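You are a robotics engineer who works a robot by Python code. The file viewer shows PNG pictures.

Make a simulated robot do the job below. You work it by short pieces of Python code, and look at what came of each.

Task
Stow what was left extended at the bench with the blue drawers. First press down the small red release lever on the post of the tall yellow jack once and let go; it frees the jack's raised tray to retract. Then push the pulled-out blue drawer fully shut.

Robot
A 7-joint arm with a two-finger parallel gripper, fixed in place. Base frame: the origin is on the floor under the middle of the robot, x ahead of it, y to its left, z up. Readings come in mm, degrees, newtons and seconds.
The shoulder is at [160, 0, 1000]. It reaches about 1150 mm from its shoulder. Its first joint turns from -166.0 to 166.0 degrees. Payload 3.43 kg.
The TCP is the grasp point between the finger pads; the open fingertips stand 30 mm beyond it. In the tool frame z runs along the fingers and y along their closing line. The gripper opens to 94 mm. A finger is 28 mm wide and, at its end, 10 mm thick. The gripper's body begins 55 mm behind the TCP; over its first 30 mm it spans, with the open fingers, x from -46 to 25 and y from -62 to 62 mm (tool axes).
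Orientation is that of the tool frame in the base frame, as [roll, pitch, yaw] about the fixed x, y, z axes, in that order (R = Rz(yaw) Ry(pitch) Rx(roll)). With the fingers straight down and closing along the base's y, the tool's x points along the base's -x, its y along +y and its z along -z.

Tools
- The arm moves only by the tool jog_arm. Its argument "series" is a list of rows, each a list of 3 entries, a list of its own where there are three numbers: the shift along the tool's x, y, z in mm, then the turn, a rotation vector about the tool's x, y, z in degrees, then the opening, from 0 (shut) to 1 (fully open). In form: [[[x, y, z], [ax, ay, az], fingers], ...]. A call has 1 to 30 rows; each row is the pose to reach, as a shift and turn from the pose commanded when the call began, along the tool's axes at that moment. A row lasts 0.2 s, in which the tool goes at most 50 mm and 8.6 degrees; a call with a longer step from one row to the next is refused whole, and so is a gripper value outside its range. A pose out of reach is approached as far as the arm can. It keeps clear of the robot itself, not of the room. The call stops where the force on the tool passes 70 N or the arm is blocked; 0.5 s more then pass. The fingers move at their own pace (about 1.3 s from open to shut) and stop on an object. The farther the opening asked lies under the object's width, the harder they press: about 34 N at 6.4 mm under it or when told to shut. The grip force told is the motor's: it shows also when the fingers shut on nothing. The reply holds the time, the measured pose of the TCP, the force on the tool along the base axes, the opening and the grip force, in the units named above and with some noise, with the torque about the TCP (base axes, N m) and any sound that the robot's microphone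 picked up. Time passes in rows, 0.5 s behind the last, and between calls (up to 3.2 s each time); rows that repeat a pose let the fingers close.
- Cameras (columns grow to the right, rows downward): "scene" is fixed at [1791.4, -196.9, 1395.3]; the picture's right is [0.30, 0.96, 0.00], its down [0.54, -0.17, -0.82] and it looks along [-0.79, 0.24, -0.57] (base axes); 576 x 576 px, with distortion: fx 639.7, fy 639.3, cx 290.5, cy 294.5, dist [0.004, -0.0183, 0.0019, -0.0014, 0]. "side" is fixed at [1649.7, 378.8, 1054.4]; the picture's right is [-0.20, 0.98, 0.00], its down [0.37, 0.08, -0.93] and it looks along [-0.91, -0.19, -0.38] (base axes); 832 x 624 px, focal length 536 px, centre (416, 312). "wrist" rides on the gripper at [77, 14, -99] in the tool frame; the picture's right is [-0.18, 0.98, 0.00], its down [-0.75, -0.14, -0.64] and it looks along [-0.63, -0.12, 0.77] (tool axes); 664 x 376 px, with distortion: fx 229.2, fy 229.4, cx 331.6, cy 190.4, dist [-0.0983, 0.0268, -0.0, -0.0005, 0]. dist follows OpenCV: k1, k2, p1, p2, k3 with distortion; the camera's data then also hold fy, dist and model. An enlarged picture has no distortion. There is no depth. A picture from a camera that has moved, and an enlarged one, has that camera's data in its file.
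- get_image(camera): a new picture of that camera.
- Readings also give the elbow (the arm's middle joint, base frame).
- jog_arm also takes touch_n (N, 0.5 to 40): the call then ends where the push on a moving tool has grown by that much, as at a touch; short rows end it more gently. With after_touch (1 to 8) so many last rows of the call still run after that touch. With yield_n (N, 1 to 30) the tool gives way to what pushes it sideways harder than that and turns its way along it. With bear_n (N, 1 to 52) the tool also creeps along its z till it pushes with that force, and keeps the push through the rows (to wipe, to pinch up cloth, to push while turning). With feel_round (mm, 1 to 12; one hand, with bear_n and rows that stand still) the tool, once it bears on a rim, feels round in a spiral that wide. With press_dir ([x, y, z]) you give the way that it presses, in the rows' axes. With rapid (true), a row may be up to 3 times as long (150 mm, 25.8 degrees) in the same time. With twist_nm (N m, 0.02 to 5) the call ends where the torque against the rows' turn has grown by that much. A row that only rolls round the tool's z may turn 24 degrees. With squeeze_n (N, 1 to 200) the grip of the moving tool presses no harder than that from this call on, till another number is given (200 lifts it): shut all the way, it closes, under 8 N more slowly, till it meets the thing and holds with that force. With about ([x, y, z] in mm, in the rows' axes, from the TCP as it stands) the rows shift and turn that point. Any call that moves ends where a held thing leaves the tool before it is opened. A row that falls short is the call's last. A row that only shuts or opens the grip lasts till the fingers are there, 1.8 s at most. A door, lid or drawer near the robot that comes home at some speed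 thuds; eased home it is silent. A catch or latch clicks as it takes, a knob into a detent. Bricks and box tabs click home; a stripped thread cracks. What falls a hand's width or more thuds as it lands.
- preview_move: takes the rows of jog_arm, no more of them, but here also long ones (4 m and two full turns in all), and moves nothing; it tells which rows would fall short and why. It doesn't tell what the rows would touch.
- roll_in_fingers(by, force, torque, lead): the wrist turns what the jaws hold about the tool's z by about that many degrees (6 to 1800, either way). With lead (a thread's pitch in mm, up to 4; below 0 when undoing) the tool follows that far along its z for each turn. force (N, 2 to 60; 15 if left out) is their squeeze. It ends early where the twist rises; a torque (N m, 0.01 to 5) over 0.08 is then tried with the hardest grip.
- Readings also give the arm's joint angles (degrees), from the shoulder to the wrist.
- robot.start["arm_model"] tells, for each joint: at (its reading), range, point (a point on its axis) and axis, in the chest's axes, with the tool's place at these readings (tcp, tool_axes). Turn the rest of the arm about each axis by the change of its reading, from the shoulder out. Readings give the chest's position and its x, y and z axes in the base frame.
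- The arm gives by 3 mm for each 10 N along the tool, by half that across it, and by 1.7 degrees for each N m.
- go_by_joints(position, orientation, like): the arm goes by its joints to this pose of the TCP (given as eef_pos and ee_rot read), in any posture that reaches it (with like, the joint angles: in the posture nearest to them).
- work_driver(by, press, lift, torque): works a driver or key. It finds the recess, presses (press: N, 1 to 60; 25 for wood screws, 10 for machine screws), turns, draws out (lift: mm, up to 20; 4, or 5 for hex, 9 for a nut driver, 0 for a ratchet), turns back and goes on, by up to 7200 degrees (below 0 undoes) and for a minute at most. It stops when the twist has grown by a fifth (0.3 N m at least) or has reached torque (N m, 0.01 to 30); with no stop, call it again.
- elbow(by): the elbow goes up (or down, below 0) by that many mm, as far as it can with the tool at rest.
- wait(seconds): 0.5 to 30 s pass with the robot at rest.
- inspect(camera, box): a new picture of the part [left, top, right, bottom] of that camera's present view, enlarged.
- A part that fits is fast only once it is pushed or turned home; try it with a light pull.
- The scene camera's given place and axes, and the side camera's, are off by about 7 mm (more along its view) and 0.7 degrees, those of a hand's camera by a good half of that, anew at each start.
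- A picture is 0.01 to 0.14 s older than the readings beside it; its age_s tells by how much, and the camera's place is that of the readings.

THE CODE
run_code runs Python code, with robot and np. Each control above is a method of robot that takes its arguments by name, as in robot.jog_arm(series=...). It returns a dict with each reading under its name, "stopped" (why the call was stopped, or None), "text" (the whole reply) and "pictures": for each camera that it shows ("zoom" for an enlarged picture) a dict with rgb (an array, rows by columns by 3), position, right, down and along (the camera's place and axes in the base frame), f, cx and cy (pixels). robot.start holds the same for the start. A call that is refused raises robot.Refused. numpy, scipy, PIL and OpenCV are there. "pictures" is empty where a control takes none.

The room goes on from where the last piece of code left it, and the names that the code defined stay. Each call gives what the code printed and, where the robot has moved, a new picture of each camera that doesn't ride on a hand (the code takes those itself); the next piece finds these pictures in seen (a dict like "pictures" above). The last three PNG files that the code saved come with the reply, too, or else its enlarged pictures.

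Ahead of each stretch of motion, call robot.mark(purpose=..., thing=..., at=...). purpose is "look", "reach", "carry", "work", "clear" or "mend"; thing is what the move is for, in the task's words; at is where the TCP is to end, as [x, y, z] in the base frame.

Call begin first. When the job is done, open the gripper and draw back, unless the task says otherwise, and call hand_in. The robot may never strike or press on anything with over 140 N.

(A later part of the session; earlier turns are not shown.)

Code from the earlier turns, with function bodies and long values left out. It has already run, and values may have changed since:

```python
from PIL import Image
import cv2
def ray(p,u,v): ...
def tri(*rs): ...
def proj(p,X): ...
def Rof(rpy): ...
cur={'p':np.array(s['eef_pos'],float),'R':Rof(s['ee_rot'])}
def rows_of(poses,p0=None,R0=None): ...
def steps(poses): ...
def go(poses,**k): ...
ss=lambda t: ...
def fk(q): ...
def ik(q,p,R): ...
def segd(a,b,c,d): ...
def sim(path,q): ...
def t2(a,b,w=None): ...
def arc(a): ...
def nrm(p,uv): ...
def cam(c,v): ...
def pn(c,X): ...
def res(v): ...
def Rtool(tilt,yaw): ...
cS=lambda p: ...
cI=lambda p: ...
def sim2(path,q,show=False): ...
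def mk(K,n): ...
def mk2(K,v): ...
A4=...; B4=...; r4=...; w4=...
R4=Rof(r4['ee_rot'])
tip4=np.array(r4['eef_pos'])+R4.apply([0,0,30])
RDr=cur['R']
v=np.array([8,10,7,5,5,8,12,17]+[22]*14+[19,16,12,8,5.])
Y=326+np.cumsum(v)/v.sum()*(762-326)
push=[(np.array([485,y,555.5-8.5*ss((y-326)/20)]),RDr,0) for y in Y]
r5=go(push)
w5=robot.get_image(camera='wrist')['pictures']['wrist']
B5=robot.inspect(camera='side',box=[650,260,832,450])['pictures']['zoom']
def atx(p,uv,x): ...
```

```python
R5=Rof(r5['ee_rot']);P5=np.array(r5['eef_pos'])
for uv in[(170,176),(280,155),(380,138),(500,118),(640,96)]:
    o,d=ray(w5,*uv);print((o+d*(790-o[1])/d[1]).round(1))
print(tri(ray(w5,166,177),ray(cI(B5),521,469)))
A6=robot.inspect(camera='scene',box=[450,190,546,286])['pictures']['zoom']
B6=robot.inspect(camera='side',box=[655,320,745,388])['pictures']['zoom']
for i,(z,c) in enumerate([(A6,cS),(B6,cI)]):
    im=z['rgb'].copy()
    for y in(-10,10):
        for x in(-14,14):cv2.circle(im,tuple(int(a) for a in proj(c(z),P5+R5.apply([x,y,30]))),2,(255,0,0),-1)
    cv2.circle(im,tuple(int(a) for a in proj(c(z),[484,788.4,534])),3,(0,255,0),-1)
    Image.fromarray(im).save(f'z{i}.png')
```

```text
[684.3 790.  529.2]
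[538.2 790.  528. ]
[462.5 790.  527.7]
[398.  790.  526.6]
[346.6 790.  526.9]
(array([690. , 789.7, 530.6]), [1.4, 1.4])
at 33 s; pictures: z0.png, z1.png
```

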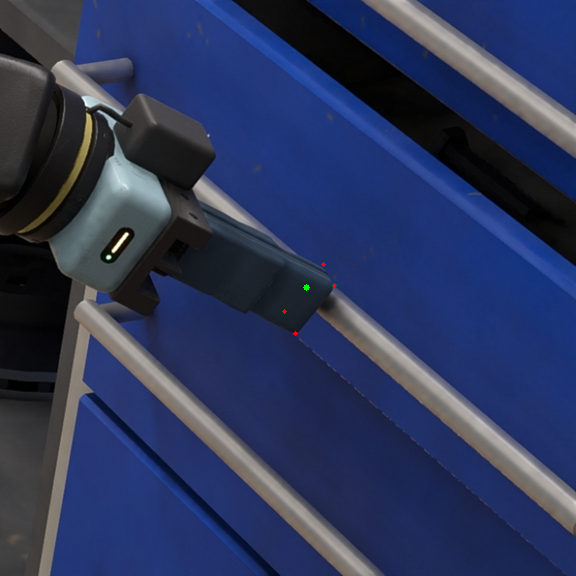

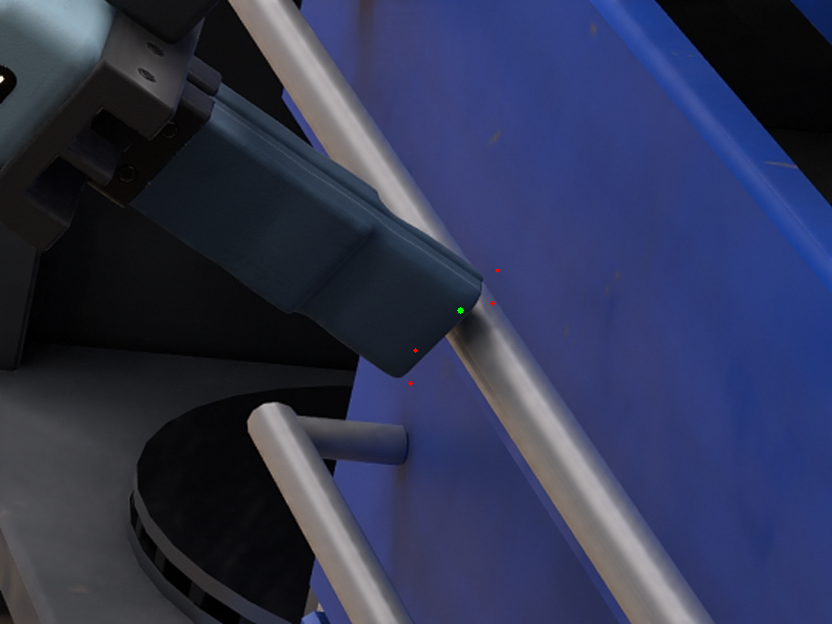

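```python
dy=np.cumsum([4,5,5,5,5,4,3]+[2]*9);pc=cur['p'].copy()
robot.mark(purpose='work',thing='pulled-out blue drawer',at=[485,798,546])
r6=go([(pc+[0,d,-min(d/15,1.)],RDr,0) for d in dy],touch_n=16)
A6=robot.inspect(camera='scene',box=[440,150,576,310])['pictures']['zoom']
B6=robot.inspect(camera='side',box=[650,260,832,450])['pictures']['zoom']
for i,z in enumerate([A6,B6]): Image.fromarray(z['rgb']).save(f'z{i}.png')
```

```text
time_s: 35.5
eef_pos: [484.3, 795.4, 545.9]
ee_rot: [179.8, 61.8, -108.2]
wrist_force: [-0.2, -2.1, 0.6]
moment: [0.02, -0.05, -0.03]
gripper_width: 0.1
grip_force: 26.0
joint angles: [-40.5, 88.9, 39.2, 82.1, -4.3, -40.1, -44.7]
elbow: [522.6, 345.2, 977.4]
joints allow a turn about the tool's z of: [270.0, -270.0]
chest position: [160.6, 1.3, 998.6]
chest axes: [[1.0, 0.0, -0.0006], [0.0, 1.0, 0.0], [0.0006, 0.0, 1.0]]
heard: click
stopped in row 12: the force on the tool changed by as much as was asked; the commanded pose now lies on the row's line, as far along as the tool got
at 36 s; pictures: scene, side, z0.png, z1.png
```

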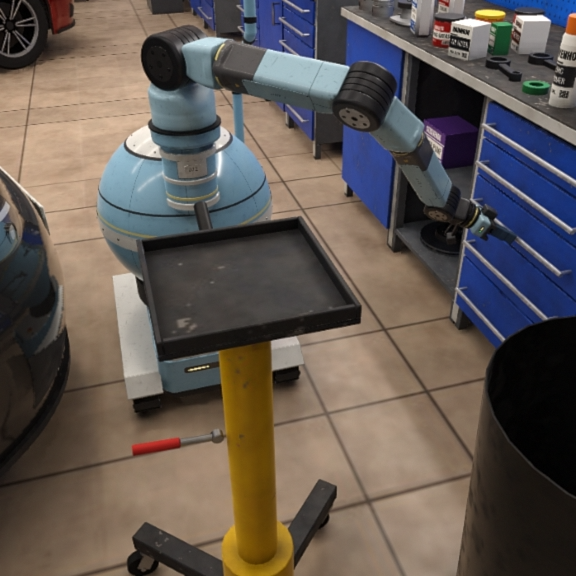

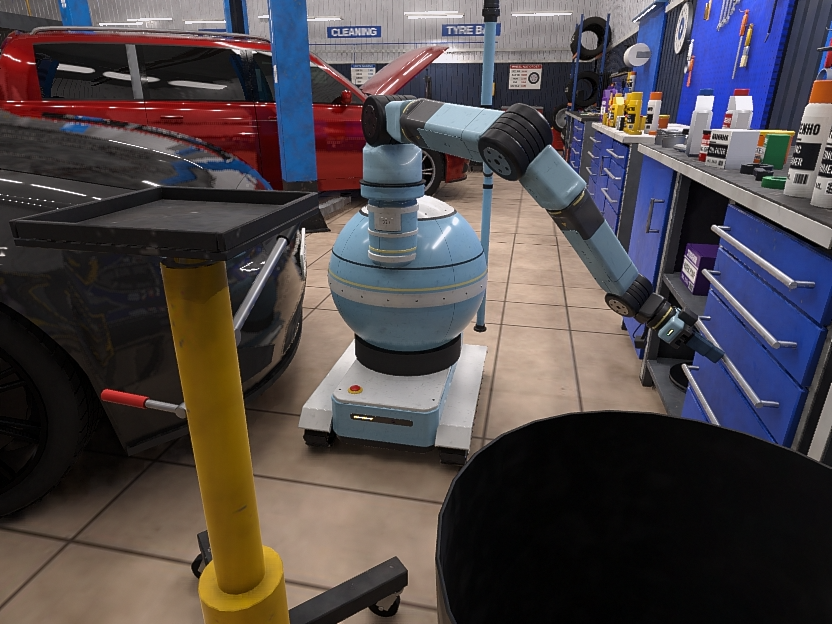

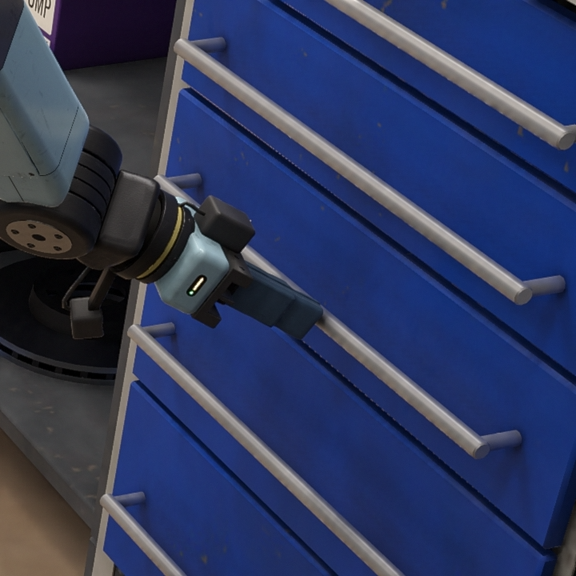

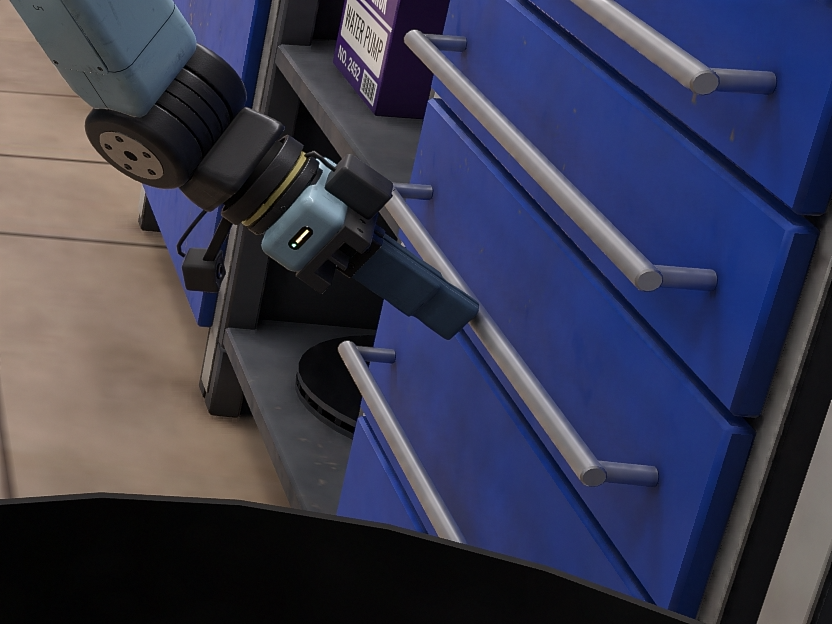

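```python
h=atx(cI(B6),(594,477),694);print(h,atx(cI(B6),(649,281),694))
if h[1]>823.5:
    pc=cur['p'].copy();N=8
    back=[(pc+np.array([-10,-170,60])*ss(i/N),cur['R'],min(1,max(0,(i-1)/3))) for i in range(1,N+1)]
    robot.mark(purpose='clear',thing='pulled-out blue drawer',at=back[-1][0].round().tolist())
    r7=go(back)
    B7=robot.inspect(camera='side',box=[650,260,832,450])['pictures']['zoom']
    B8=robot.inspect(camera='side',box=[0,170,340,430])['pictures']['zoom']
    for i,z in enumerate([B7,B8]): Image.fromarray(z['rgb']).save(f'z{i}.png')
```

```text
[694.  826.1 534. ] [694.  825.7 655.6]
time_s: 37.5
eef_pos: [476.3, 623.6, 606.2]
ee_rot: [179.7, 61.9, -108.3]
wrist_force: [-0.5, 0.3, -0.5]
moment: [0.0, 0.01, -0.02]
gripper_width: 94.1
grip_force: 0.0
joint angles: [-26.7, 79.4, 37.8, 111.8, -10.1, -54.2, -44.0]
elbow: [591.9, 245.7, 1058.4]
joints allow a turn about the tool's z of: [280.0, -260.0]
chest position: [160.6, 1.4, 998.6]
chest axes: [[1.0, 0.0, -0.0006], [0.0, 1.0, -0.0001], [0.0006, 0.0001, 1.0]]
at 38 s; pictures: scene, side, z0.png, z1.png
```

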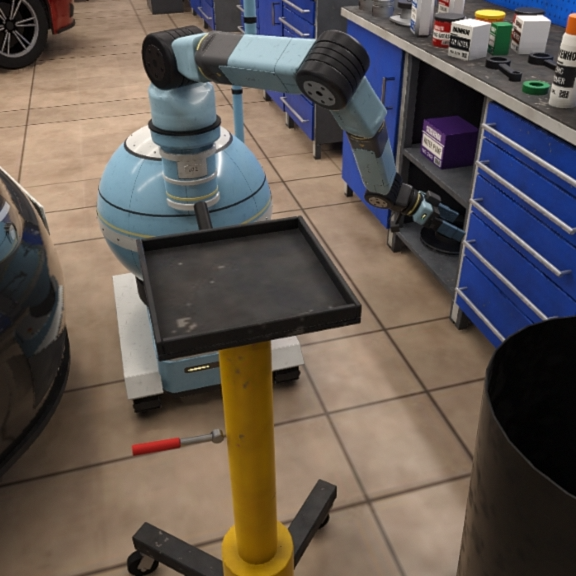

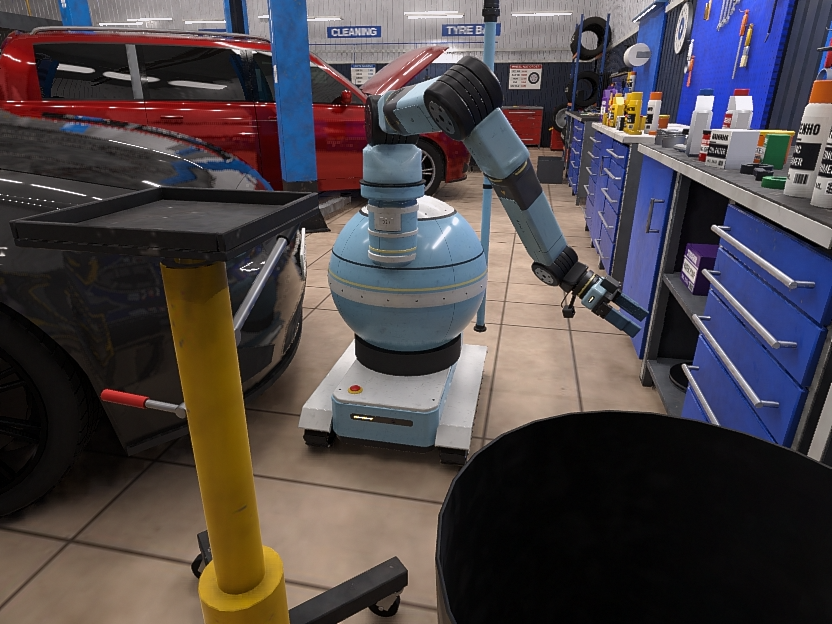

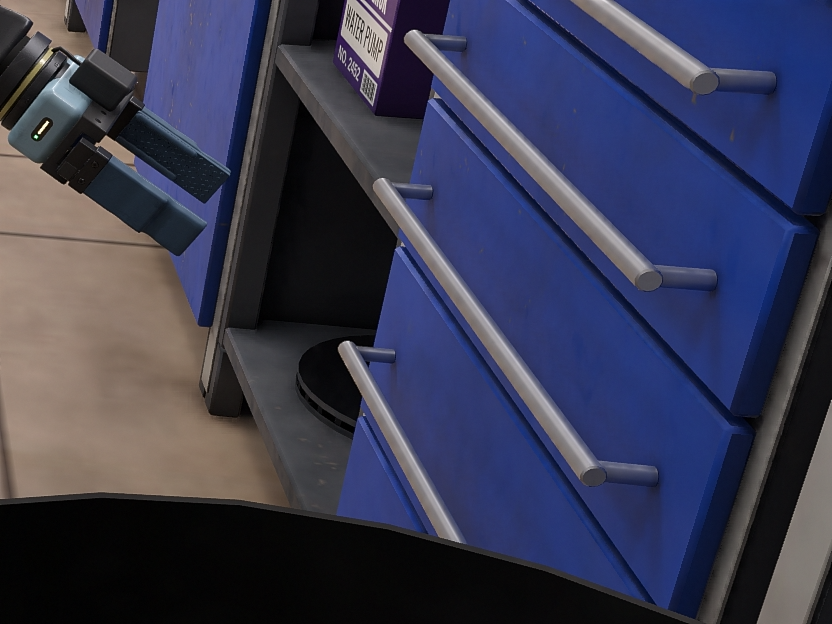

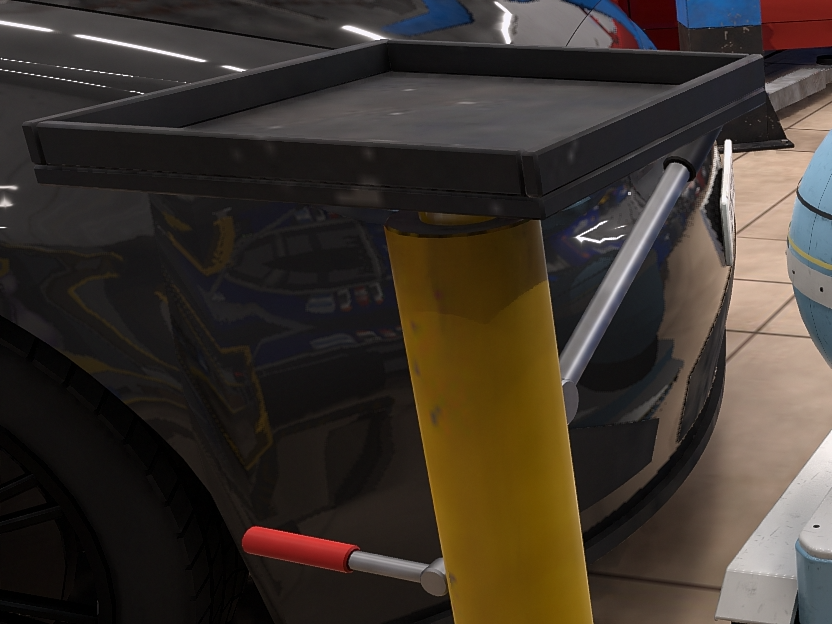

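```python
B9=robot.inspect(camera='side',box=[0,170,340,430])['pictures']['zoom']
g=lambda z,sl:cv2.cvtColor(z['rgb'],cv2.COLOR_RGB2GRAY)[sl].astype(np.float32)
for sl in (np.s_[30:220,20:780],np.s_[500:610,230:460]): print(cv2.phaseCorrelate(g(B8,sl),g(B9,sl)))
import os;print(sorted(os.listdir('.')))
```

```text
((0.02027199524604839, -0.07601173246168003), 0.9900587929619683)
((-0.019221288673890058, 4.952006150915622e-05), 0.9987751005755531)
['.link', '.mark', '.new', '.shown', 'now.json', 'pics', 'printed.txt', 'w0.png', 'z0.png', 'z1.png', 'z2.png']
at 40 s; pictures: 052_zoom.png
```

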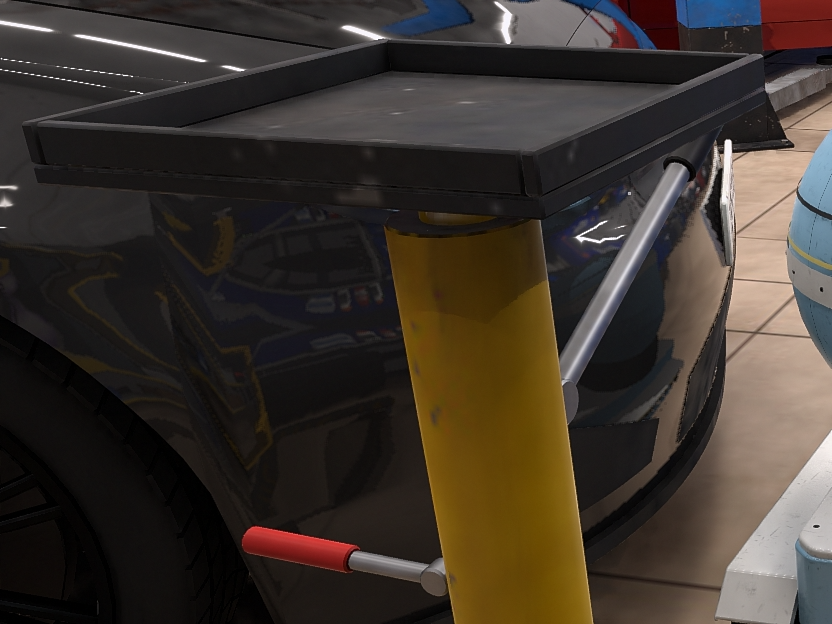

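Request:
hand_in()

```text
Handed in.
```

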